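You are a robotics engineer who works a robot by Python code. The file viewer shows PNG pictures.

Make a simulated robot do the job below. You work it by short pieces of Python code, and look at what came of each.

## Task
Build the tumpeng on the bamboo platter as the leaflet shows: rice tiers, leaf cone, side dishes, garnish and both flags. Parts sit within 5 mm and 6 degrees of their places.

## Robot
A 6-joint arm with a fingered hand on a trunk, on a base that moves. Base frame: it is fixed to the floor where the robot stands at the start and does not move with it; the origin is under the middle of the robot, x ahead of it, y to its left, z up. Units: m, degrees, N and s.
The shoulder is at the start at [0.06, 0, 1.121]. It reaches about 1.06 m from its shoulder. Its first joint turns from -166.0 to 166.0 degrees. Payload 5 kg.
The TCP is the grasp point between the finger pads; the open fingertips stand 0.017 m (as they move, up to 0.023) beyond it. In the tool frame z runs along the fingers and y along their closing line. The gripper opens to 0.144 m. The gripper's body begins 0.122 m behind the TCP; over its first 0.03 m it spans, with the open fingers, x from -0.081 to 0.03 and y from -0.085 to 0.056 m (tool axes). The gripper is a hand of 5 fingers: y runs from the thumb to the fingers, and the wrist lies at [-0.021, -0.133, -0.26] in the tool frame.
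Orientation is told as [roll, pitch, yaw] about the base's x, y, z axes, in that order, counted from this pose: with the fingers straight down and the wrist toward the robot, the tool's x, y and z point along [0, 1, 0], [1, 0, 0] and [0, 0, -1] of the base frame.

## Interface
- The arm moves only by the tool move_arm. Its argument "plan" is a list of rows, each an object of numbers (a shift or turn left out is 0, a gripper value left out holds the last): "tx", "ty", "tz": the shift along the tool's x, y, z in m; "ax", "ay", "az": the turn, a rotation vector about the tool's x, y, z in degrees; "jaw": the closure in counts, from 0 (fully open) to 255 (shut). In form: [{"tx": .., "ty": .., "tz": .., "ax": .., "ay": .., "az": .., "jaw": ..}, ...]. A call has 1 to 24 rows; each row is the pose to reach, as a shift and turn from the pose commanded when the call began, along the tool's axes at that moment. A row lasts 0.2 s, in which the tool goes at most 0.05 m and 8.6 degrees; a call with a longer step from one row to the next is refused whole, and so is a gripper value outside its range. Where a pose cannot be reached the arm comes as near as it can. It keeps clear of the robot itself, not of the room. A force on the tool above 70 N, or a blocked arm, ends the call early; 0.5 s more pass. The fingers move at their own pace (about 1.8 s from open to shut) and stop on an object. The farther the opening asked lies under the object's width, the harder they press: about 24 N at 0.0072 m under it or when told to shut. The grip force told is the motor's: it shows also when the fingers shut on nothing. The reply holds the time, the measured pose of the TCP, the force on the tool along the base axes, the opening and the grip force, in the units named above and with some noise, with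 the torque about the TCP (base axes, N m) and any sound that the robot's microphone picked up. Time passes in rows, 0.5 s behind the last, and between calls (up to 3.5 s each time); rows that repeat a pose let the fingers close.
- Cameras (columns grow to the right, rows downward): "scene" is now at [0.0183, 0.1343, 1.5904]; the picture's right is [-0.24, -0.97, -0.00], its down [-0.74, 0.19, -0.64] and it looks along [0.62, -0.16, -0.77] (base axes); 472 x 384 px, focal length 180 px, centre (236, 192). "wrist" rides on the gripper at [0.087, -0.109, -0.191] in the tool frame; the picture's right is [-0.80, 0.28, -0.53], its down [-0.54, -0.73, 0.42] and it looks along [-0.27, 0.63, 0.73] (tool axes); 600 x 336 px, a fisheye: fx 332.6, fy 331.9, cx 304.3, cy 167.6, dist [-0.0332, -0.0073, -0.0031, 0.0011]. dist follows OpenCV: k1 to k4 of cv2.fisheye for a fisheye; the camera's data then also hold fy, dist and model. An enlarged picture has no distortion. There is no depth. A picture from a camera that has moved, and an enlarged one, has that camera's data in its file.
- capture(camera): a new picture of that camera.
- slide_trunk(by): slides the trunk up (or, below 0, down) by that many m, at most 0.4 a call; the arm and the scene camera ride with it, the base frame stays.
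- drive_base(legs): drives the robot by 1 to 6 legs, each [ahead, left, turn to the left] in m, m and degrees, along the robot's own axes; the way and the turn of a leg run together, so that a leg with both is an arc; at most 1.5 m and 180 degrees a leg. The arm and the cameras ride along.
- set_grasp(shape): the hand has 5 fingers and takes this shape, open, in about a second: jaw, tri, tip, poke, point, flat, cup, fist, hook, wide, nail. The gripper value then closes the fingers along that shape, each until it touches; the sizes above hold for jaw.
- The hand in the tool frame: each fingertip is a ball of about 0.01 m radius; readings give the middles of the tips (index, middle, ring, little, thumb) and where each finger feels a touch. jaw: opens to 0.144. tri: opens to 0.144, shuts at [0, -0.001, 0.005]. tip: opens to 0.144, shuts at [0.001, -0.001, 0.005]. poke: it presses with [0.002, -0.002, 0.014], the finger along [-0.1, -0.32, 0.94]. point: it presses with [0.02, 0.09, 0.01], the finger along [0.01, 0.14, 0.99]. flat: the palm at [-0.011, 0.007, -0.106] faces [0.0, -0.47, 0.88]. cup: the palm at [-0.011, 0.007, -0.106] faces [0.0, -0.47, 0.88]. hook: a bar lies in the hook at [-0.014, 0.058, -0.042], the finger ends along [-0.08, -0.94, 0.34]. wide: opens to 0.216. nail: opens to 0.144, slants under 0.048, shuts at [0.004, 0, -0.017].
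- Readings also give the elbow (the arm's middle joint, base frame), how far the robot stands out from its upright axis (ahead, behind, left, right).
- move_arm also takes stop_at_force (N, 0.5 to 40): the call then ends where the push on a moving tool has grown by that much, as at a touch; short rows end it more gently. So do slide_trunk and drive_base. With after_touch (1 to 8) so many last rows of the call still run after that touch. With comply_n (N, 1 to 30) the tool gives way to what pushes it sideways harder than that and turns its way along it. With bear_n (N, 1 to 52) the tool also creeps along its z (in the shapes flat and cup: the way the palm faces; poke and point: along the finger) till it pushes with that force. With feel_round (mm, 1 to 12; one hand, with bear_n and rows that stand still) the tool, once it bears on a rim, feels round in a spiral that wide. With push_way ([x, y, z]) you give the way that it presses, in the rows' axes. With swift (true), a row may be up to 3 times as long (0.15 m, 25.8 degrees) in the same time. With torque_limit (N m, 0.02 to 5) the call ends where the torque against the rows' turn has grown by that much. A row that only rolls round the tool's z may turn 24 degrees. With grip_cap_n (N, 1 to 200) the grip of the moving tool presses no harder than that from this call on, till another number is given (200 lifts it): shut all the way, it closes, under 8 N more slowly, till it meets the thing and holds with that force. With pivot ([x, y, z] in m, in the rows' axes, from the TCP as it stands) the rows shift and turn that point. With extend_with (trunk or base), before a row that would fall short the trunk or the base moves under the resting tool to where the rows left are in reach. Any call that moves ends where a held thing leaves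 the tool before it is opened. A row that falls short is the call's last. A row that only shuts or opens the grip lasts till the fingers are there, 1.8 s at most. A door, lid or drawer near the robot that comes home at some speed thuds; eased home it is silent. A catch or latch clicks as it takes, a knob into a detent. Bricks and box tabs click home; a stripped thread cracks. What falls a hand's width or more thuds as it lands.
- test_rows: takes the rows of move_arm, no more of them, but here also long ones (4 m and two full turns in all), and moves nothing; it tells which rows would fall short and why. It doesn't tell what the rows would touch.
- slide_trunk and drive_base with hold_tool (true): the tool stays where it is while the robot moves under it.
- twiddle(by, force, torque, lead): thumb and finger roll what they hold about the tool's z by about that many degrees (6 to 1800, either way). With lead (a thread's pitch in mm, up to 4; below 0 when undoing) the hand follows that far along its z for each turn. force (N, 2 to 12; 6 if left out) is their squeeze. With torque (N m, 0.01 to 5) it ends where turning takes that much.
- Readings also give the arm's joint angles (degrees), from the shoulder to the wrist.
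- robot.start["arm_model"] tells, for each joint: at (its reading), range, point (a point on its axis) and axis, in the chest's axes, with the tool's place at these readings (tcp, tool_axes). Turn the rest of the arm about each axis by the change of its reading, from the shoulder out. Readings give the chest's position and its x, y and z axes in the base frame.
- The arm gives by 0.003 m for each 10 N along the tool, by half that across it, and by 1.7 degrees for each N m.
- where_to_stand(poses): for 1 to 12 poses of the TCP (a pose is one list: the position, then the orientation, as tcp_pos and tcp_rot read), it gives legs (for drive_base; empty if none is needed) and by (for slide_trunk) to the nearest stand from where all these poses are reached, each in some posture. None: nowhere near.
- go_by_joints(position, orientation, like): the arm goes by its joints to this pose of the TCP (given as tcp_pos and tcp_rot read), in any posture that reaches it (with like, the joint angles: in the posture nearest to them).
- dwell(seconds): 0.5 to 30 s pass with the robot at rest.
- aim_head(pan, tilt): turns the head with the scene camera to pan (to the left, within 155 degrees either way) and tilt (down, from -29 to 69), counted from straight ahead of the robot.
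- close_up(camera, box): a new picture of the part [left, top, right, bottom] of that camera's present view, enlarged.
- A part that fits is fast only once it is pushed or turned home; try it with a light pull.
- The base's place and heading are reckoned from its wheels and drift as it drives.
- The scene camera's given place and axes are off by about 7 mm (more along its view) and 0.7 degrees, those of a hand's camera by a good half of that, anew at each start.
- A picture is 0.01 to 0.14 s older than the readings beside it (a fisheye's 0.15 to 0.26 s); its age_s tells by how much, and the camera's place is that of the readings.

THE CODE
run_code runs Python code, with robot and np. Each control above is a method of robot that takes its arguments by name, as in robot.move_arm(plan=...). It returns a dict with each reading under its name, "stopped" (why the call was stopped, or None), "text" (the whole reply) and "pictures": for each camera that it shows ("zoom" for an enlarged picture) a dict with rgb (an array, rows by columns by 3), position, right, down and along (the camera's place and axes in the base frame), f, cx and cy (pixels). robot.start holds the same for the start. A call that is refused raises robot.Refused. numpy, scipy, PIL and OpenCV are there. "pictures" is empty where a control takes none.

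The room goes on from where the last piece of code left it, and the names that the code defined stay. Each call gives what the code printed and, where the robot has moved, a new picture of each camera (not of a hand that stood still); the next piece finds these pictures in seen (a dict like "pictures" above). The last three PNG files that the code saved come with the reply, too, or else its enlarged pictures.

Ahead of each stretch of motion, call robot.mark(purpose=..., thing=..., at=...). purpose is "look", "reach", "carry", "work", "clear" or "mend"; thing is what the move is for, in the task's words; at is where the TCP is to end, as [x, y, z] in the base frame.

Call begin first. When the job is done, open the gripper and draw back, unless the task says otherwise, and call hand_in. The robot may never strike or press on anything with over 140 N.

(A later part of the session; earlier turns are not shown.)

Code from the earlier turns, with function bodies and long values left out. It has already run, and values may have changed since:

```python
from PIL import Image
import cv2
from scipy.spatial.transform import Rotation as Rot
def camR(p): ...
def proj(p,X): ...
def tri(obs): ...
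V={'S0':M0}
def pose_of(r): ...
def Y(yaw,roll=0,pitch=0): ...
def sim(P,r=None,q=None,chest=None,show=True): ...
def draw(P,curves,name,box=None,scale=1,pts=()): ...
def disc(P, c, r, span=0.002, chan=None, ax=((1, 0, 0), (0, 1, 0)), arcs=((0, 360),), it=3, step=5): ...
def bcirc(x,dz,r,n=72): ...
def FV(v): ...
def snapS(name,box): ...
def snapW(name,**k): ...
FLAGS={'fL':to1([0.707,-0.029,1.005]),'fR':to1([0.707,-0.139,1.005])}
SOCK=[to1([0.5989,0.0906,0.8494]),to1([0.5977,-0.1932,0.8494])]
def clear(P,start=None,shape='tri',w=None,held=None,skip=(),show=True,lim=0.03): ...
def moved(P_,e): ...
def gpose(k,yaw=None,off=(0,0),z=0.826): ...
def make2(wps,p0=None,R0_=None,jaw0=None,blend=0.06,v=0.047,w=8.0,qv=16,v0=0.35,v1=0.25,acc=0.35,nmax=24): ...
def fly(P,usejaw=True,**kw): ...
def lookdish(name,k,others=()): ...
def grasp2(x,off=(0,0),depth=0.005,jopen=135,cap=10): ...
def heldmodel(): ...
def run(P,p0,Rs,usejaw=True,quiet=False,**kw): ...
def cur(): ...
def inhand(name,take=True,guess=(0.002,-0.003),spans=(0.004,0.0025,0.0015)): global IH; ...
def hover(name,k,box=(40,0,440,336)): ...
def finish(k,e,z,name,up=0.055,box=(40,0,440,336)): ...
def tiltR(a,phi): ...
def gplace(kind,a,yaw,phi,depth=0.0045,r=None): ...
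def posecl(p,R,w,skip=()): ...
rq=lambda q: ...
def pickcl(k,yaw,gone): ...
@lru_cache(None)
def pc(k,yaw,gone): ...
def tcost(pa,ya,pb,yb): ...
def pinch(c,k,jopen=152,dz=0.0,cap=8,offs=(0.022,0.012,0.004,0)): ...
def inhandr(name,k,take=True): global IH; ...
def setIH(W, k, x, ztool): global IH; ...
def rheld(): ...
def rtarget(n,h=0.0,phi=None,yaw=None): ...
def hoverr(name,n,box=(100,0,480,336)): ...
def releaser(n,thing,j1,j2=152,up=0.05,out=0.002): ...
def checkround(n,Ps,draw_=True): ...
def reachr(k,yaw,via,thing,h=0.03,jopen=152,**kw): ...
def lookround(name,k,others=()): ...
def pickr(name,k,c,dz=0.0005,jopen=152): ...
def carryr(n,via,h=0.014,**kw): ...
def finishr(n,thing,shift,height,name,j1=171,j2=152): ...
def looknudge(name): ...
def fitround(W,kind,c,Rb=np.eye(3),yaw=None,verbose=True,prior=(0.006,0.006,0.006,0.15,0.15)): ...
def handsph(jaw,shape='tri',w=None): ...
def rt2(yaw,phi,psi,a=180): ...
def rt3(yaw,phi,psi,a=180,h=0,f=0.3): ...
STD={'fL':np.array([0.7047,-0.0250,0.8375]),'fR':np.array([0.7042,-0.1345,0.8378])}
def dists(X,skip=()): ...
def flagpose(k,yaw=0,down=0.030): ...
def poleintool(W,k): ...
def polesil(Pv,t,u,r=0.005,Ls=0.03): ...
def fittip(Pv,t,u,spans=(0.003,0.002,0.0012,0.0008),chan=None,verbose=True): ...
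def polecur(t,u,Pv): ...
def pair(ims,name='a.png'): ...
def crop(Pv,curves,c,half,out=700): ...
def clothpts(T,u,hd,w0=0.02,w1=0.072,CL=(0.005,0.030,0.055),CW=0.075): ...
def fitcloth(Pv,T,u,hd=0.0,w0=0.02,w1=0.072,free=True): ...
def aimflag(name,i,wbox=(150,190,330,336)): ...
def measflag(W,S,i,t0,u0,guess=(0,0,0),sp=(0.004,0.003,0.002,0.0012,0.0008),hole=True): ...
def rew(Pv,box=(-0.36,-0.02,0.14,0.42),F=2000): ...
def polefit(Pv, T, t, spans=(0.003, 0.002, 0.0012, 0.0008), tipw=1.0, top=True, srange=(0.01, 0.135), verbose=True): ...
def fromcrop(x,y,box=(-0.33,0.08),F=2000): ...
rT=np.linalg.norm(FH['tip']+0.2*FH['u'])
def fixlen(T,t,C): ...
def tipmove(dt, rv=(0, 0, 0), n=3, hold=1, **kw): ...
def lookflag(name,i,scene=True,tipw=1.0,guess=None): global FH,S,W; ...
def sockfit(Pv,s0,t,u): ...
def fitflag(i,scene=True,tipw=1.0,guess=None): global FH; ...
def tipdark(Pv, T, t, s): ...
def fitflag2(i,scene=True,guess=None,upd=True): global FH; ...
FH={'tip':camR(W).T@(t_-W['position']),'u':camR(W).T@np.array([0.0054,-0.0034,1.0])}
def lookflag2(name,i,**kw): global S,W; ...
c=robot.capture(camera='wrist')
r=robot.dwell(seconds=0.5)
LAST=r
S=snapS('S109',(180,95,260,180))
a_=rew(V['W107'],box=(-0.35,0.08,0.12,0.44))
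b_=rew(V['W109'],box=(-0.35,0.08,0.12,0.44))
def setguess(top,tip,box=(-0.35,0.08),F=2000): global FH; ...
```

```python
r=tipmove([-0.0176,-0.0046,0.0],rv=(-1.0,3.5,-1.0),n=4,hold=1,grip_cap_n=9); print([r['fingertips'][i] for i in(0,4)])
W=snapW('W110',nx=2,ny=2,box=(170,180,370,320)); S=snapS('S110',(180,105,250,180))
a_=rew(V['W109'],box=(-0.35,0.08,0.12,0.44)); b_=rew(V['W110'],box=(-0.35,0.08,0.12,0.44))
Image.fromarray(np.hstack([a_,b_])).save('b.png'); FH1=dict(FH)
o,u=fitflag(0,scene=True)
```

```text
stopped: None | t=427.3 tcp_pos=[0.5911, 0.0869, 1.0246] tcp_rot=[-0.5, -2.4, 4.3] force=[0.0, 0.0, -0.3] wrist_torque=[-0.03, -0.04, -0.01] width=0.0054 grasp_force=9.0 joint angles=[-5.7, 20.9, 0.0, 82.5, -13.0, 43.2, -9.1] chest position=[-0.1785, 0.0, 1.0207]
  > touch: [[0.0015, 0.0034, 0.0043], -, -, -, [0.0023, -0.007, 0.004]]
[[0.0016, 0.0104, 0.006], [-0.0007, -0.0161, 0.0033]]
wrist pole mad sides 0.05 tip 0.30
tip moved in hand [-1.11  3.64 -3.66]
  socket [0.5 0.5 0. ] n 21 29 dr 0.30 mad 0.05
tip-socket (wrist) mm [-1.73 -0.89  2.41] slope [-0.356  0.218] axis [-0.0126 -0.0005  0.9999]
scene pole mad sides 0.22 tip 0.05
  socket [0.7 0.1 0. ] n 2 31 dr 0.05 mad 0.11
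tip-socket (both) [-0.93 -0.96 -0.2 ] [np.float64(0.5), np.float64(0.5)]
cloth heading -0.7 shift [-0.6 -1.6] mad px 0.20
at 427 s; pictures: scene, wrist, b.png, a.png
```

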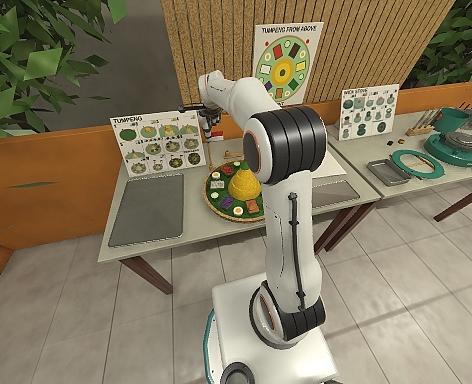

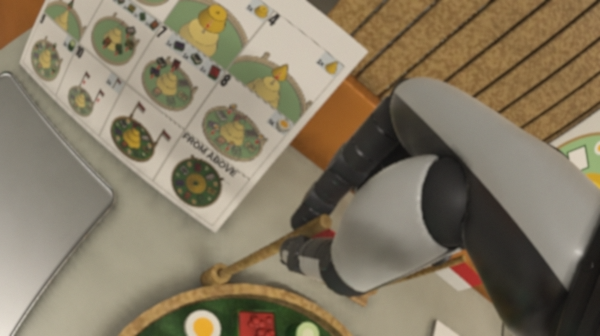

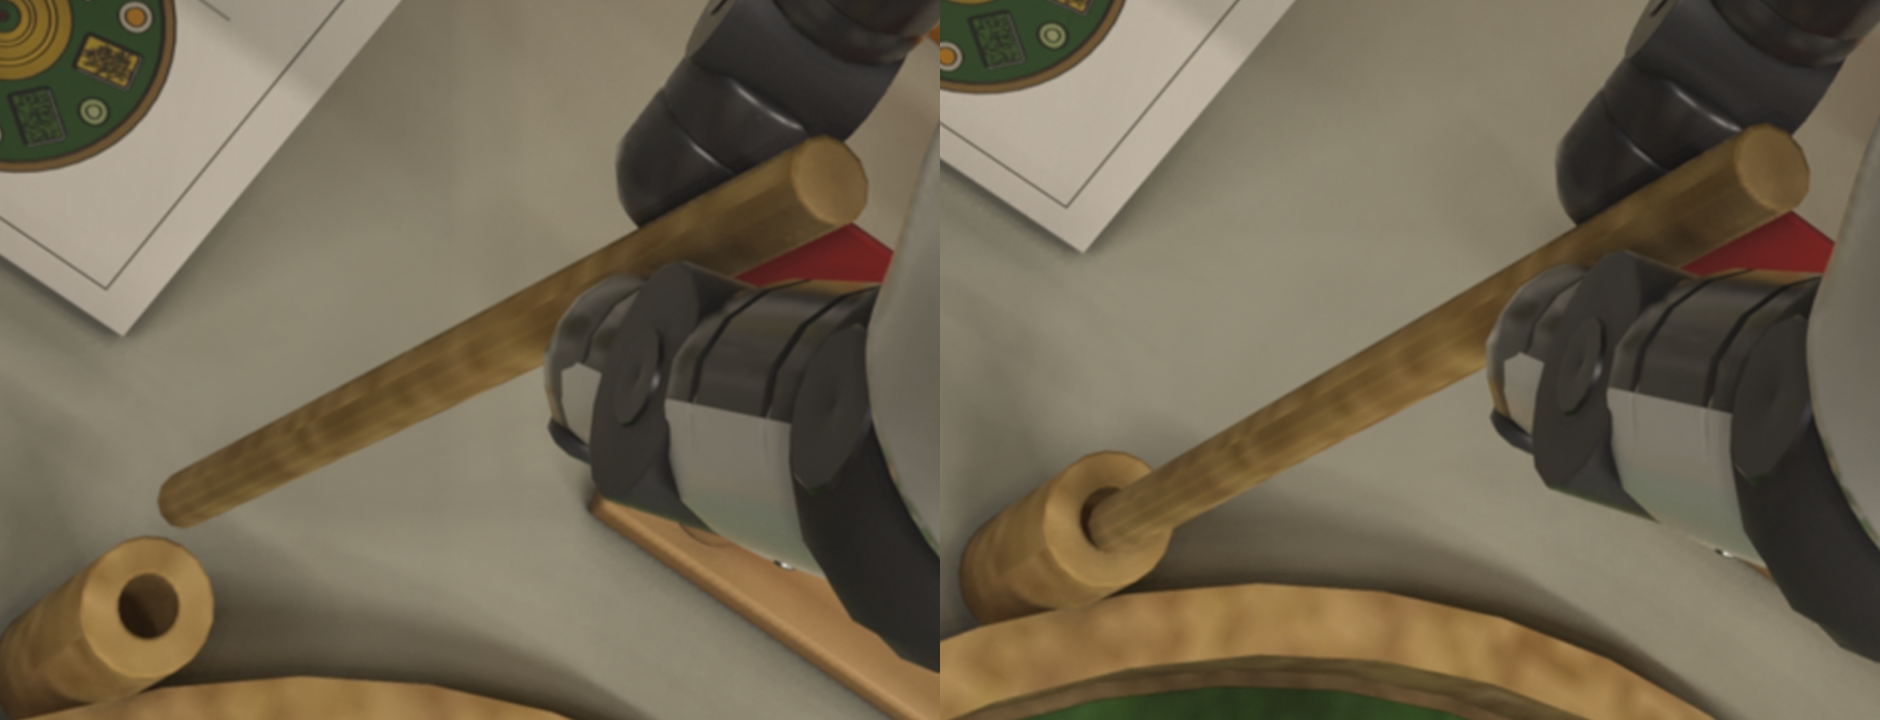

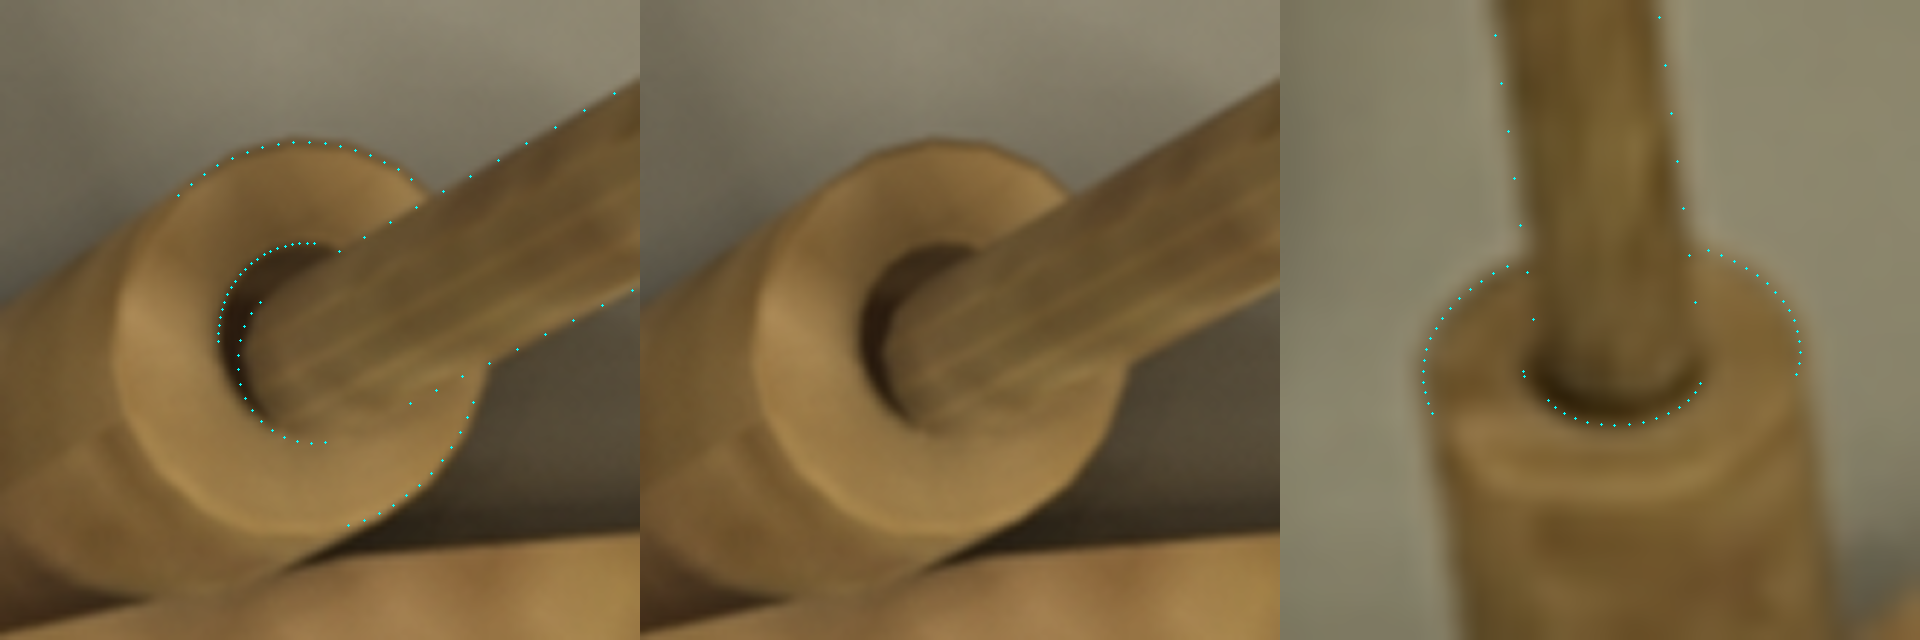

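```python
o,u=fitflag2(0); print(robot.capture(camera='wrist')['pictures']['wrist']['age_s'],S['age_s'])
```

```text
socket [0.5 0.5 0. ] n 21 29 dr 0.30 mad 0.05
wrist pole mad sides 0.05 tip 0.00
  socket [0.4 0.5 0. ] n 24 29 dr 0.30 mad 0.06
tip moved in hand (base axes) [ 0.5  -0.32  0.01]
tip-socket (wrist) mm [-1.21 -1.22  2.42] slope [-0.358  0.219] axis [-0.0151  0.0011  0.9999]
scene pole mad sides 0.23 tip 0.00
  socket [0.5 0.1 0. ] n 9 31 dr 0.15 mad 0.15
tip-socket (both) [-1.7  -0.76  3.67] [np.float64(0.2), np.float64(0.2)]
0.235 0.034
at 427 s; pictures: a.png
```

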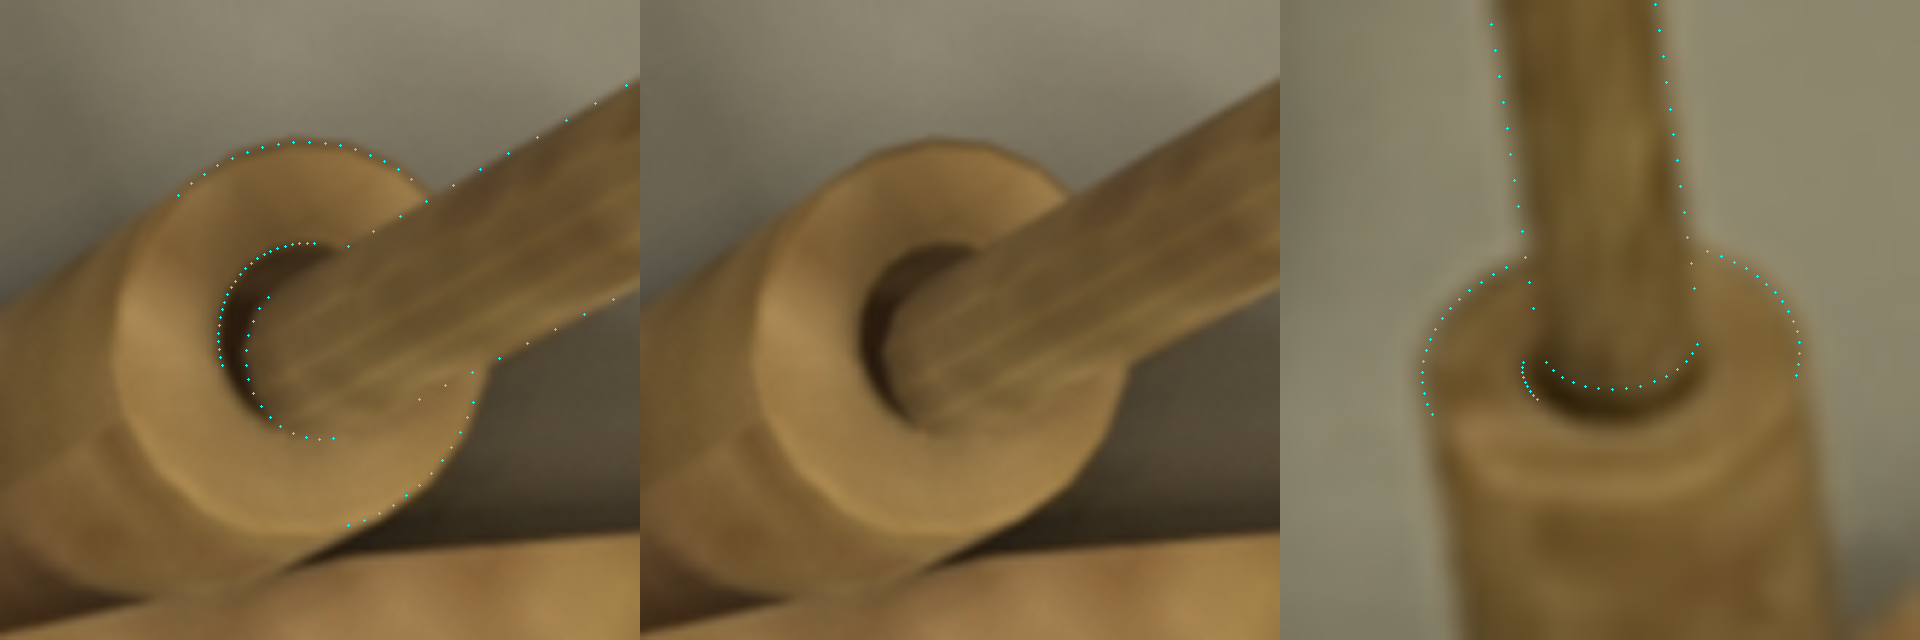

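```python
def insert(sh,zs,F=2.5):
    p0,Rs=cur(); P=[(p0+[sh[0],sh[1],-z*1e-3],Rs,255) for z in zs]; r=run(P,p0,Rs,usejaw=False,stop_at_force=F); print('went down %.1f'%((p0[2]-r['tcp_pos'][2])*1e3),[r['fingertips'][i] for i in(0,4)]); return r
r=insert((0.00155,0.0009),(0.3,1.5,3,4.5,7,11,16,21,26,31,35,38,41,44,47))
W=snapW('W111',nx=2,ny=2,box=(170,180,370,320)); S=snapS('S111',(180,105,250,180))
pair([crop(W,[],SOCK[0]+[0,0,0.003],0.02,640),crop(S,[],SOCK[0]+[0,0,0.003],0.02,640)]); Image.fromarray(rew(V['W111'],box=(-0.35,0.08,0.12,0.44))).save('b.png')
```

```text
stopped: stopped in row 15: the force on the tool changed by as much as was asked; the commanded pose now lies on the row's line, as far along as the tool got | t=431.0 tcp_pos=[0.5943, 0.0868, 0.9819] tcp_rot=[-0.5, -2.4, 4.3] force=[0.9, 0.3, 1.0] wrist_torque=[0.03, 0.0, -0.02] width=0.0055 grasp_force=9.0 joint angles=[-5.7, 22.6, 0.0, 86.1, -11.5, 37.0, -7.1] chest position=[-0.1786, 0.0, 1.0207]
  > touch: [[0.0011, 0.0035, 0.0051], -, -, -, [0.0006, -0.0069, 0.0041]]
went down 42.7 [[0.0016, 0.0104, 0.006], [-0.0007, -0.0161, 0.0033]]
at 431 s; pictures: scene, wrist, a.png, b.png
```

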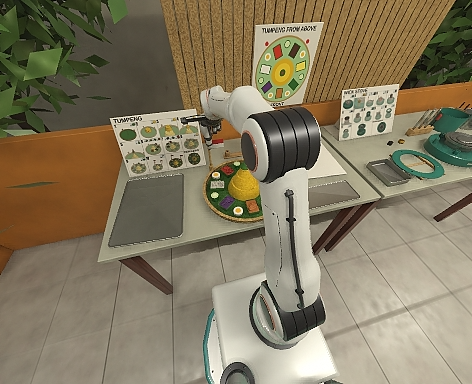

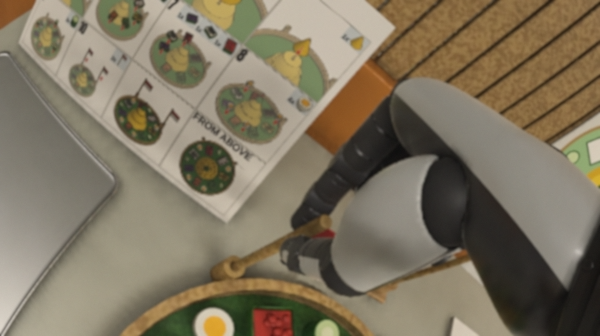

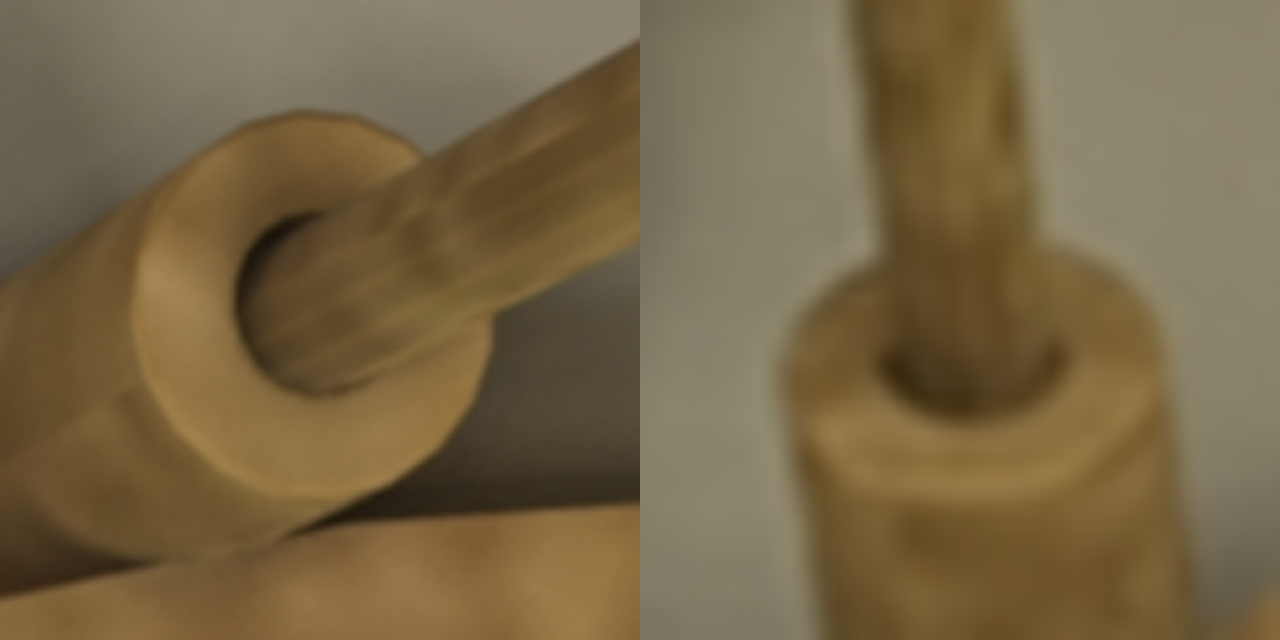

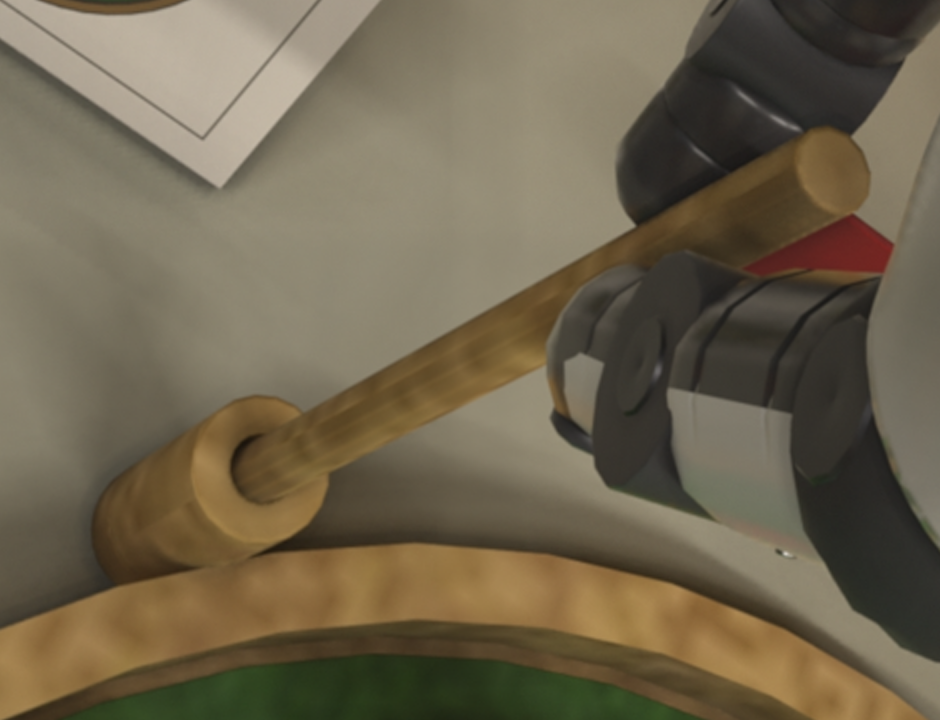

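```python
p0,Rs=cur(); r=run([(p0-[0,0,z],Rs,255) for z in(0.001,0.002,0.003,0.004,0.005,0.006)],p0,Rs,usejaw=False,stop_at_force=6); print('moved',(p0-r['tcp_pos']).round(4)); print([l for l in r['text'].split('\n') if 'sound' in l.lower() or 'click' in l.lower()])
def flagstate(name,i,wbox=(170,180,370,320),w0=0.02,w1=0.055,hd=0.0):
    global W,S
    s0=SOCK[i]; W=snapW('W'+name,nx=2,ny=2,box=wbox); Sx=robot.capture(camera='scene')['pictures']['scene']; uv=proj(Sx,s0)[0]; S=snapS('S'+name,(int(uv[0])-30,int(uv[1])-55,int(uv[0])+40,int(uv[1])+15))
    C=W['position']; T=C+camR(W)@(FH['tip']+0.2*FH['u']); s,_=sockfit(W,s0,s0-[0,0,0.0],(T-s0)/np.linalg.norm(T-s0)); c,rr,m=disc(W,T,0.005,0.003,it=6); u=(c-s)/np.linalg.norm(c-s); print('top-socket',((c-s)*1e3).round(1),'r %.4f'%rr,'lean %.1f'%np.degrees(np.arccos(u[2])))
    s2,_=sockfit(S,s0,s0,u); x,Xc=fitcloth(S,c-s+s2,u,hd=hd,w0=w0,w1=w1); pair([crop(S,[Xc],c+[0,-0.03,-0.02],0.06),crop(W,[bcirc(np.r_[c,0,0],0,0.005,30)],c,0.02)]); return x
x=flagstate('112',0)
```

```text
stopped: stopped in row 5: the force on the tool changed by as much as was asked; the commanded pose now lies on the row's line, as far along as the tool got | t=432.5 tcp_pos=[0.5944, 0.0871, 0.9817] tcp_rot=[-0.5, -2.4, 4.3] force=[-0.6, -0.1, 2.1] wrist_torque=[0.0, 0.02, -0.01] width=0.006 grasp_force=9.1 joint angles=[-5.7, 22.6, 0.0, 86.1, -11.5, 36.9, -7.0] chest position=[-0.1786, 0.0, 1.0206]
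  > touch: [[0.0011, 0.0028, 0.0056], -, -, -, [0.0013, -0.0073, 0.0038]]
moved [-0.0001 -0.0003  0.0002]
[]
  socket [ 2.1 -0.   0. ] n 11 30 dr 0.25 mad 0.05
top-socket [ -3.1  -1.3 159. ] r 0.0050 lean 1.2
  socket [ 0.8 -0.1  0. ] n 0 30 dr 0.10 mad 0.14
cloth heading -0.3 shift [-0.   0.2] mad px 0.27
at 432 s; pictures: scene, wrist, a.png
```

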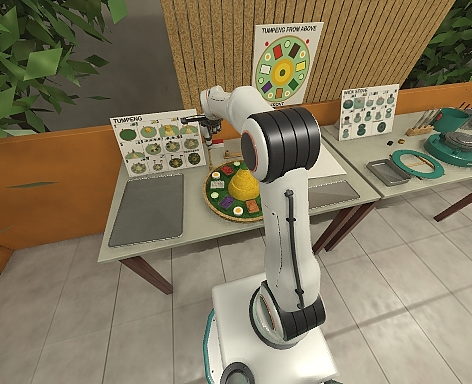

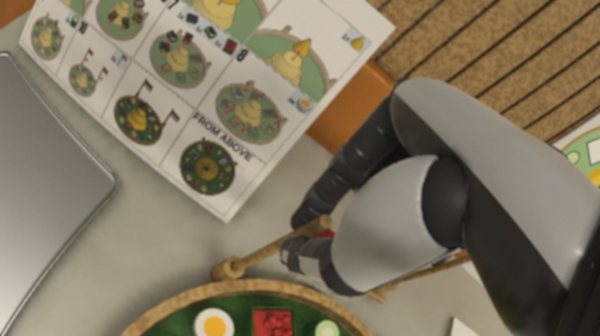

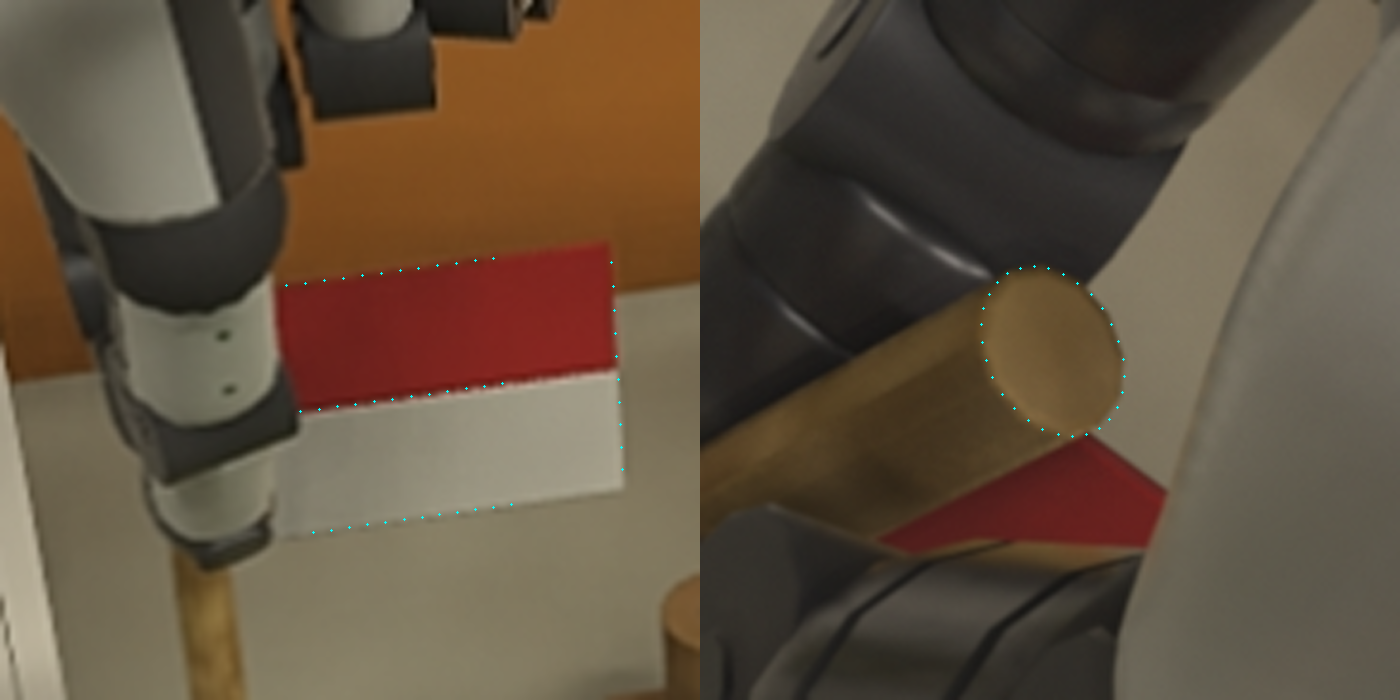

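```python
FLAGS['pL']=np.array([0.5935,0.087,1.009])
g,Rg,u=flagpose('fR'); g=g+[0.0,-0.0006,0]; p0,Rs=cur(); R1=Rot.from_euler('z',-2,degrees=True).as_matrix()@Rs
Prel=[(p0+[0,0,0.0007],R1,255),(p0+[0,0,0.0007],R1,255),(p0+[0,0,0.0007],R1,200)]
P2=make2([(p0+[0,0,0.068],R1,195),(np.array([0.65,-0.03,1.058]),Y(1),190),(g+u*0.072,Rg,190),(g+u*0.03,Rg,190),(g,Rg,190)],p0=Prel[-1][0],R0_=R1,jaw0=200,blend=0.03)
P=Prel+P2; Q=sim(P); print(len(P),g); b=clear(P2,start=Prel[-1],shape='tip',lim=0.05); print(np.array([x[0] for x in P]).round(3))
```

```text
rows 14 min [ -6.  21.   0.  27. -16.  37. -36.] max [14. 54.  0. 86. -4. 75. -3.] step [ 4.  8.  0. 13.  3.  7.  6.] end [ 14.  50.   0.  42.  -4.  62. -35.] OK
14 [ 0.7039 -0.1406  0.9807]
clear: {'pL': (10, 0, [0.0, -0.027, 0.004]), 'fR': (13, 10, [0.0, -0.029, 0.004])}
[[ 0.594  0.087  0.982]
 [ 0.594  0.087  0.982]
 [ 0.594  0.087  0.982]
 [ 0.594  0.087  0.999]
 [ 0.595  0.086  1.03 ]
 [ 0.61   0.054  1.052]
 [ 0.63   0.012  1.055]
 [ 0.65  -0.029  1.057]
 [ 0.67  -0.071  1.056]
 [ 0.689 -0.113  1.054]
 [ 0.703 -0.141  1.041]
 [ 0.704 -0.142  1.012]
 [ 0.704 -0.141  0.991]
 [ 0.704 -0.141  0.981]]
at 432 s; pictures: none, as the robot has not moved
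```

```python
robot.mark(purpose='clear',thing='flag',at=(p0+[0,0,0.058]).tolist())
P=Prel+[(p0+[0,0,z],R1,j) for z,j in((0.006,195),(0.022,190),(0.042,190),(0.055,190),(0.058,190))]
r=run(P,p0,Rs)
def flagfinal(name,i,S_=None,draw_=True):
    s0=SOCK[i]; Sx=robot.capture(camera='scene')['pictures']['scene']; uv=proj(Sx,s0)[0]; S=snapS('S'+name,(int(uv[0])-30,int(uv[1])-55,int(uv[0])+40,int(uv[1])+15))
    W=snapW('W'+name,nx=3,ny=2,box=(130,150,400,336)); s,_=sockfit(W,s0,s0,np.array([0,0,1.])); c,rr,m=disc(W,s+[0,-0.004,0.16],0.005,0.005,it=7); u=(c-s)/np.linalg.norm(c-s); print('top-socket',((c-s)*1e3).round(1),'r %.4f'%rr,'lean %.1f'%np.degrees(np.arccos(u[2])))
    s2,_=sockfit(S,s0,s0,u); x,Xc=fitcloth(S,c-s+s2,u,w0=0.012,w1=0.07); pair([crop(S,[Xc],c+[0,-0.03,-0.02],0.06),crop(W,[bcirc(np.r_[c,0,0],0,0.005,30),clothpts(c,u,x[0],0.008,0.07)[0]],c-[0,0.01,0.02],0.04)]); return c-s+s0
FLAGS['pL']=flagfinal('113',0)
```

```text
stopped: None | t=435.5 tcp_pos=[0.5948, 0.0883, 1.0406] tcp_rot=[-0.5, -2.3, 2.3] force=[-0.3, 0.0, -0.3] wrist_torque=[-0.03, -0.02, 0.0] width=0.0356 grasp_force=0.1 joint angles=[-6.3, 21.0, 0.0, 80.3, -16.3, 46.0, -6.0] chest position=[-0.1785, 0.0, 1.0207]
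  socket [ 2.4 -1.8  0. ] n 0 29 dr 0.36 mad 0.08
top-socket [ -3.1  -4.2 160. ] r 0.0049 lean 1.9
  socket [0.4 0.1 0. ] n 0 30 dr 0.27 mad 0.13
cloth heading -3.6 shift [-0.7 -0.5] mad px 0.30
at 435 s; pictures: scene, wrist, a.png
```

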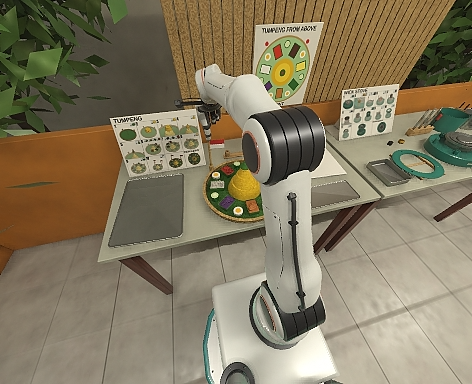

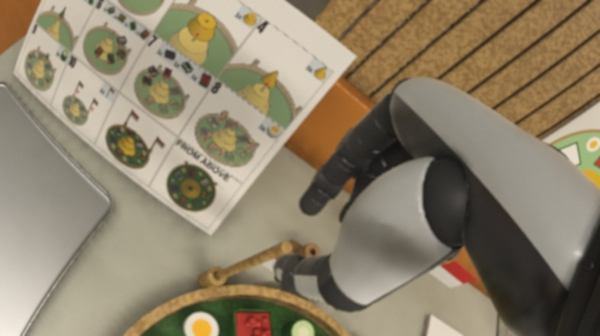

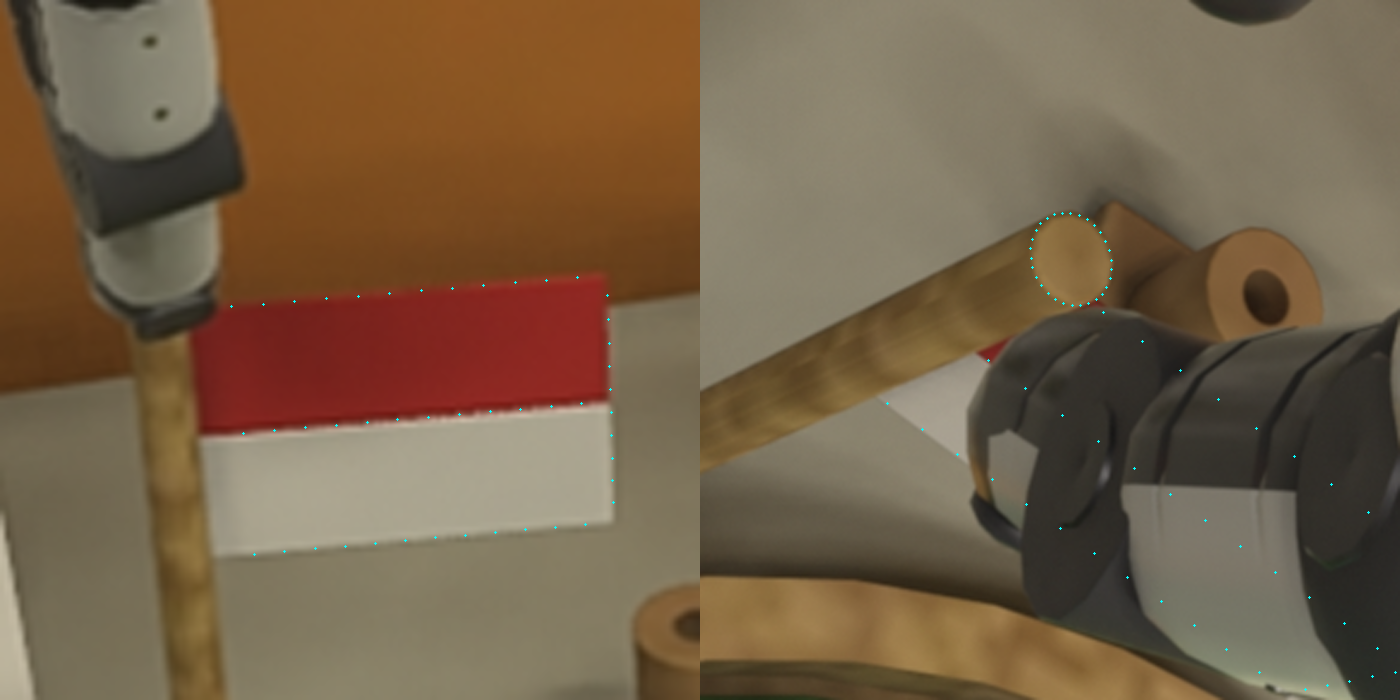

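```python
p0,Rs=cur(); robot.mark(purpose='reach',thing='flag',at=g.tolist())
P=make2([(np.array([0.645,-0.03,1.055]),Y(1),190),(g+u*0.07,Rg,190),(g+u*0.03,Rg,190),(g,Rg,190)],blend=0.03); sim(P); b=clear(P,shape='tip',lim=0.05)
r=fly(P); print([r['fingertips'][i] for i in(0,4)])
W=snapW('W114',nx=3,ny=2,box=(130,100,430,336)); c,s,x=poleintool(W,'fR')
draw(W,[bcirc(np.r_[s,0,0],0,0.0138,40),bcirc(np.r_[c,0,0],0,0.005,30)],'a.png',box=(300,230,900,760),scale=1.6)
S=snapS('S114',(190,105,290,200)); Image.fromarray(cv2.resize(S['rgb'],None,fx=1.6,fy=1.6,interpolation=cv2.INTER_CUBIC)).save('b.png')
```

```text
rows 10 min [ -6.  21.   0.  28. -16.  46. -36.] max [14. 54.  0. 80. -4. 74. -6.] step [ 4.  8.  0. 13.  3.  7.  6.] end [ 14.  50.   0.  42.  -4.  62. -35.] OK
clear: {'pL': (22, 0, [0.0, -0.029, 0.004]), 'fR': (13, 9, [0.0, -0.029, 0.004])}
stopped: None | t=438.6 tcp_pos=[0.7027, -0.1422, 0.9792] tcp_rot=[2.3, -0.2, 0.0] force=[0.3, 0.3, -0.1] wrist_torque=[0.03, -0.02, 0.03] width=0.0356 grasp_force=0.2 joint angles=[14.1, 49.7, 0.0, 43.0, -3.3, 60.9, -34.5] chest position=[-0.178, -0.0007, 1.0207]
[[0.0006, 0.028, 0.0053], [0.0009, -0.0294, 0.0042]]
top [ 0.7046 -0.1412  1.0062] 0.005 0.08 sock [ 0.7052 -0.1352  0.8378] 0.014 0.11
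top in tool [ 0.0021  0.002  -0.0269] sock [0.0013 0.002  0.1416] at tips [0.0019 0.002  0.0045]
at 439 s; pictures: scene, wrist, a.png, b.png
```

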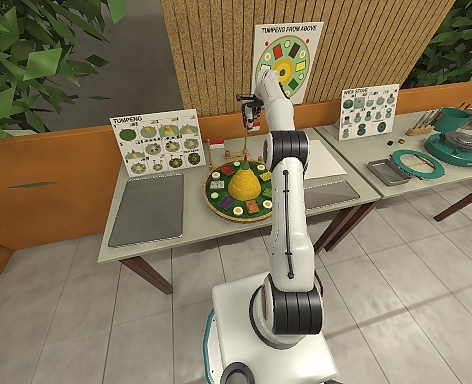

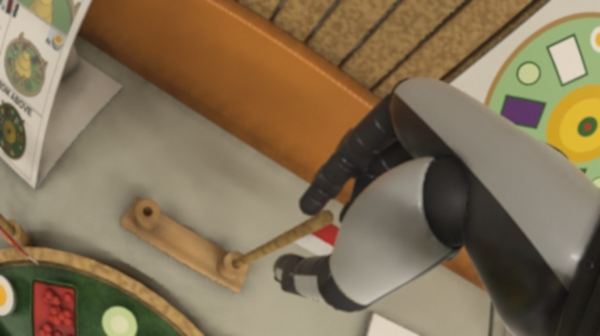

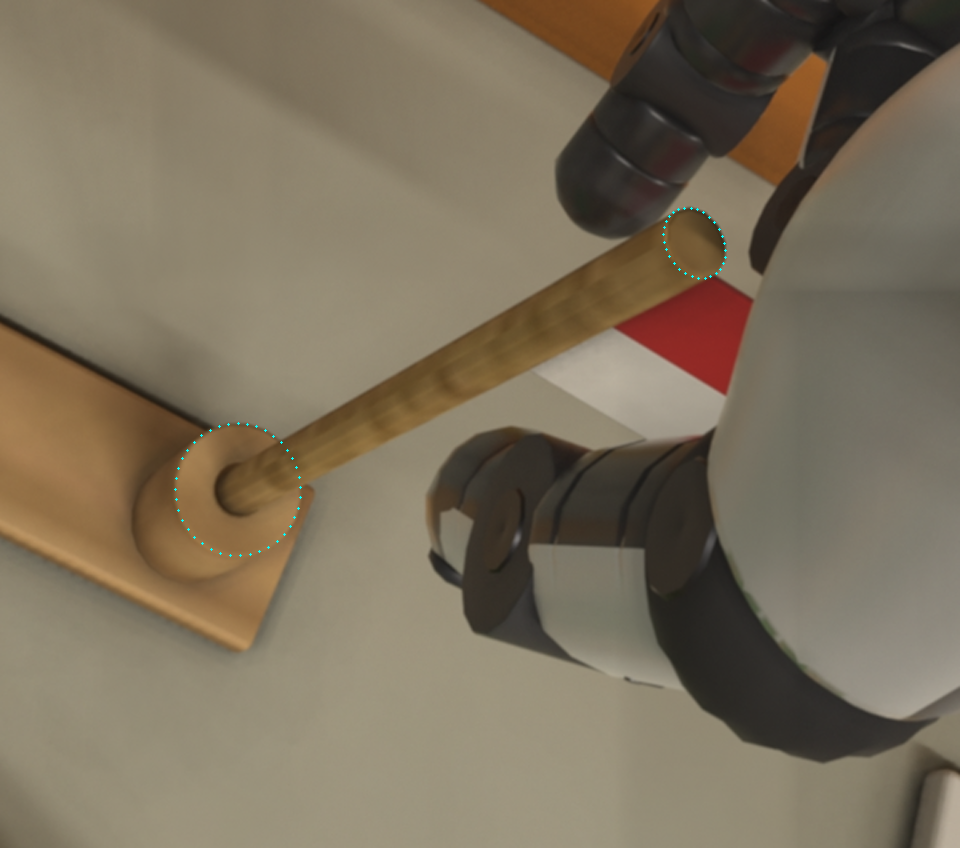

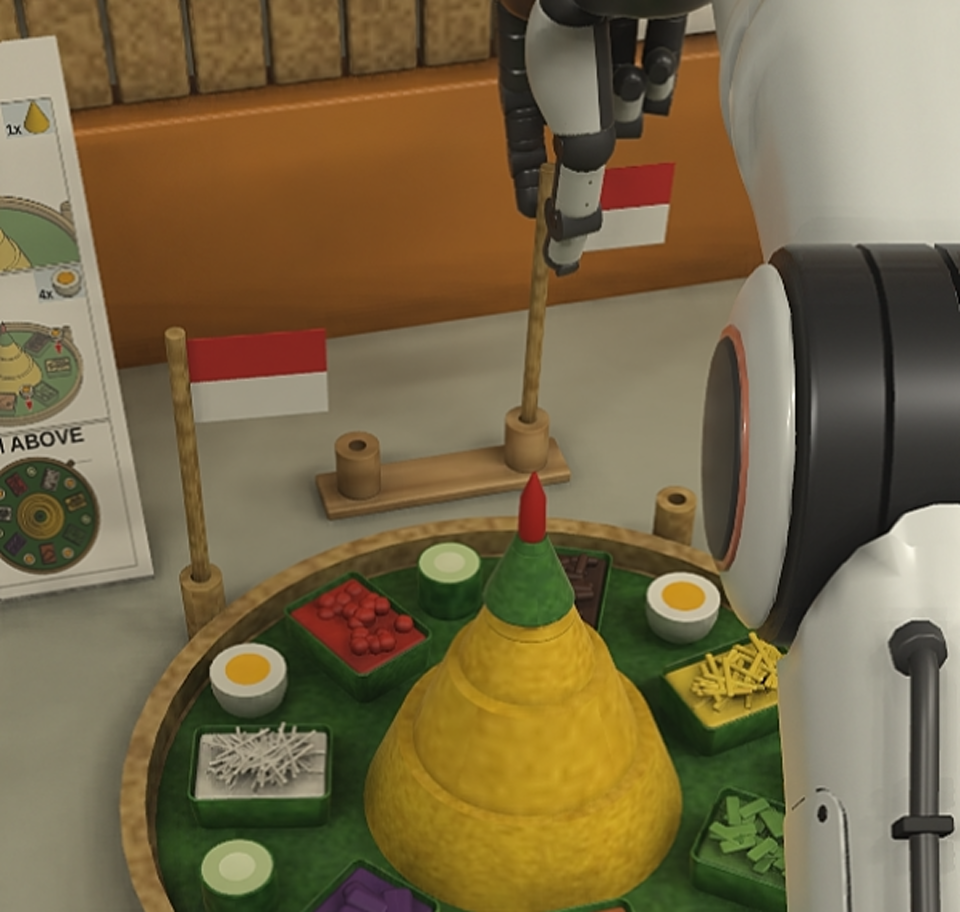

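```python
p0,Rs=cur(); g=p0+Rs@[0.0002,0.0032,0]
r=run([(g,Rs,205),(g,Rs,255),(g,Rs,255)],p0,Rs,grip_cap_n=9); print([r['fingertips'][i] for i in(0,4)])
W=snapW('W115',nx=3,ny=2,box=(130,100,430,336)); c,s,x=poleintool(W,'fR')
assert 0.003<r['width']<0.011 and abs(x[0])<0.003
robot.mark(purpose='carry',thing='flag',at=[float(SOCK[1][0]),float(SOCK[1][1]),0.982])
p0,Rs=cur(); P=[(p0-Rs[:,2]*z,Rs,255) for z in(0.003,0.009,0.018,0.028,0.040,0.052,0.059,0.060)]; sim(P); r=run(P,p0,Rs,usejaw=False); print([r['fingertips'][i] for i in(0,4)])
W=snapW('W116',nx=3,ny=2,box=(130,100,430,336)); S=snapS('S116',(225,90,295,175))
Image.fromarray(np.hstack([rew(V[k],box=(-0.35,0.08,0.12,0.44)) for k in('W115','W116')])).save('a.png'); Image.fromarray(cv2.resize(S['rgb'],None,fx=1.6,fy=1.6,interpolation=cv2.INTER_CUBIC)).save('b.png')
```

```text
stopped: None | t=440.7 tcp_pos=[0.7047, -0.1406, 0.9794] tcp_rot=[2.3, -0.2, 0.0] force=[0.7, 0.5, -0.4] wrist_torque=[0.01, -0.02, 0.05] width=0.0069 grasp_force=9.1 joint angles=[14.0, 50.7, 0.0, 41.2, -3.7, 61.7, -34.4] chest position=[-0.178, -0.0007, 1.0207]
  > touch: [[0.0007, 0.0034, 0.0052], -, -, -, [0.0013, -0.006, 0.004]]
[[0.0024, 0.0109, 0.0067], [-0.0002, -0.015, 0.0041]]
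top [ 0.7054 -0.1414  1.0062] 0.005 0.14 sock [ 0.7063 -0.1352  0.8378] 0.0139 0.12
top in tool [ 0.0002  0.0008 -0.0268] sock [-0.0003  0.0011  0.1417] at tips [0.0001 0.0008 0.0045]
rows 8 min [ 14.  50.   0.  26. -10.  62. -36.] max [ 14.  54.   0.  41.  -4.  75. -34.] step [0. 1. 0. 4. 1. 3. 0.] end [ 14.  54.   0.  26. -10.  75. -36.] OK
stopped: None | t=442.8 tcp_pos=[0.7058, -0.1439, 1.0379] tcp_rot=[2.3, -0.2, 0.0] force=[-0.2, -0.7, 0.0] wrist_torque=[-0.03, -0.04, 0.05] width=0.0058 grasp_force=8.8 joint angles=[14.1, 55.7, 0.0, 24.1, -10.0, 76.3, -36.4] chest position=[-0.178, -0.0007, 1.0207]
  > touch: [[0.0006, 0.0035, 0.0056], -, -, -, [0.0011, -0.0055, 0.004]]
[[0.0024, 0.0109, 0.0067], [-0.0002, -0.015, 0.0041]]
at 443 s; pictures: scene, wrist, a.png, b.png
```

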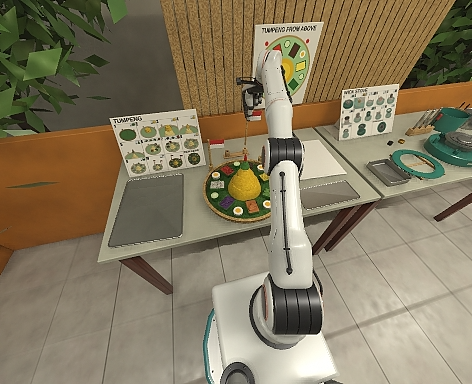

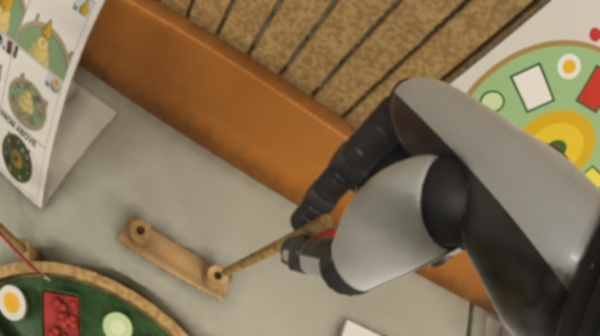

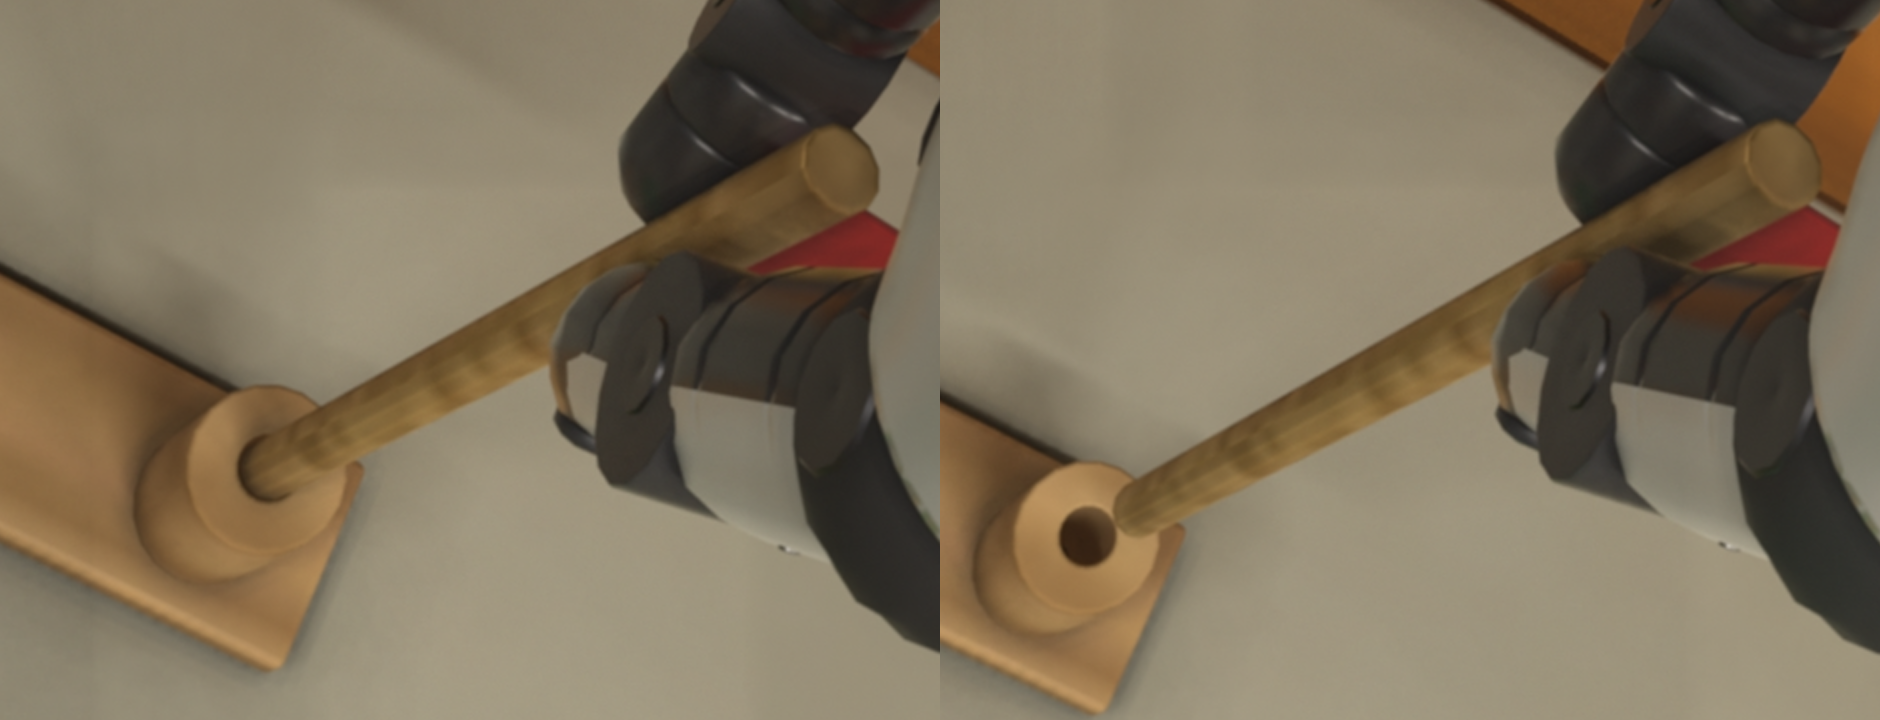

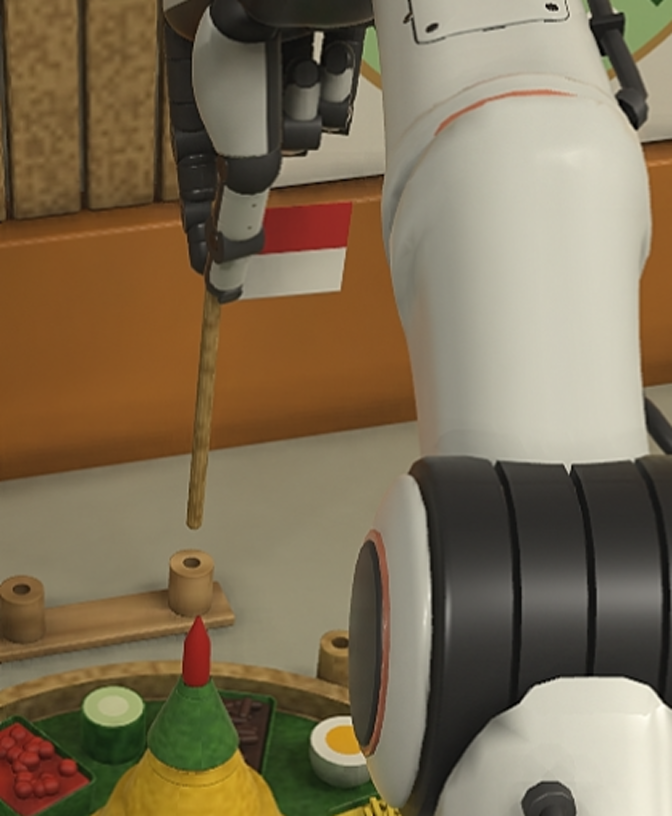

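```python
rT0=rT
# range of the pole's top from the picture taken while it stood in the stand
W5=FV('W115'); c5=disc(W5,FLAGS['fR'],0.005,0.002,it=5)[0]; rT=np.linalg.norm(c5-W5['position']); print(rT0,rT)
setguess((1783-940,164),(1142-940,508)); C=W['position']; t=C+camR(W)@FH['tip']; T=t+0.2*camR(W)@FH['u']
T,t,Xm=polefit(W,T,t,spans=(0.002,0.0012,0.0008)); t=fixlen(T,t,C); u=(T-t)/0.2; FH={'tip':camR(W).T@(t-C),'u':camR(W).T@u}
s=disc(W,STD['fR'],0.0055,0.004,chan=(1,1,0),it=6)[0]; s2=disc(S,STD['fR'],0.0055,0.004,chan=(1,1,0),it=6)[0]; print((s-STD['fR'])*1e3,(s2-STD['fR'])*1e3)
_,t2,X2=polefit(S,T-s+s2,t-s+s2,spans=(0.003,0.002,0.0012),top=False,srange=(0.005,0.11))
lt=lambda P_:{k:v for k,v in P_.items() if k not in('rgb','blur')}
X,e=tri([(moved(lt(W),np.r_[STD['fR']-s,0,0,0]),proj(W,t)[0]),(moved(lt(S),np.r_[STD['fR']-s2,0,0,0]),proj(S,t2)[0])]); print('tip both',X,e,'wrist',t-s+STD['fR'])
xx,Xc=fitcloth(S,T-s+s2,u,w0=0.025,w1=0.07); p,R=pose_of(LAST); print('axis',u,'in tool',R.T@u,'tip in tool',R.T@(t-p))
pair([crop(W,[Xm],t,0.02,600),crop(S,[X2],t,0.02,600),crop(S,[Xc],T+[0,-0.03,-0.02],0.06,600)])
```

```text
0.2184855478004155 0.2184692730108538
wrist pole mad sides 0.08 tip 0.08
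[ 0.7571 -0.9384  0.    ] [ 2.1813 -0.8797  0.    ]
scene pole mad sides 0.12 tip 0.15
tip both [ 0.7039 -0.135   0.8682] [np.float64(0.2), np.float64(0.2)] wrist [ 0.7046 -0.1357  0.8657]
cloth heading -0.9 shift [ 0.2 -0.4] mad px 0.29
axis [ 0.0075 -0.037   0.9993] in tool [ 0.0031  0.0109 -0.9999] tip in tool [ 0.0004 -0.0011  0.1724]
at 443 s; pictures: a.png
```

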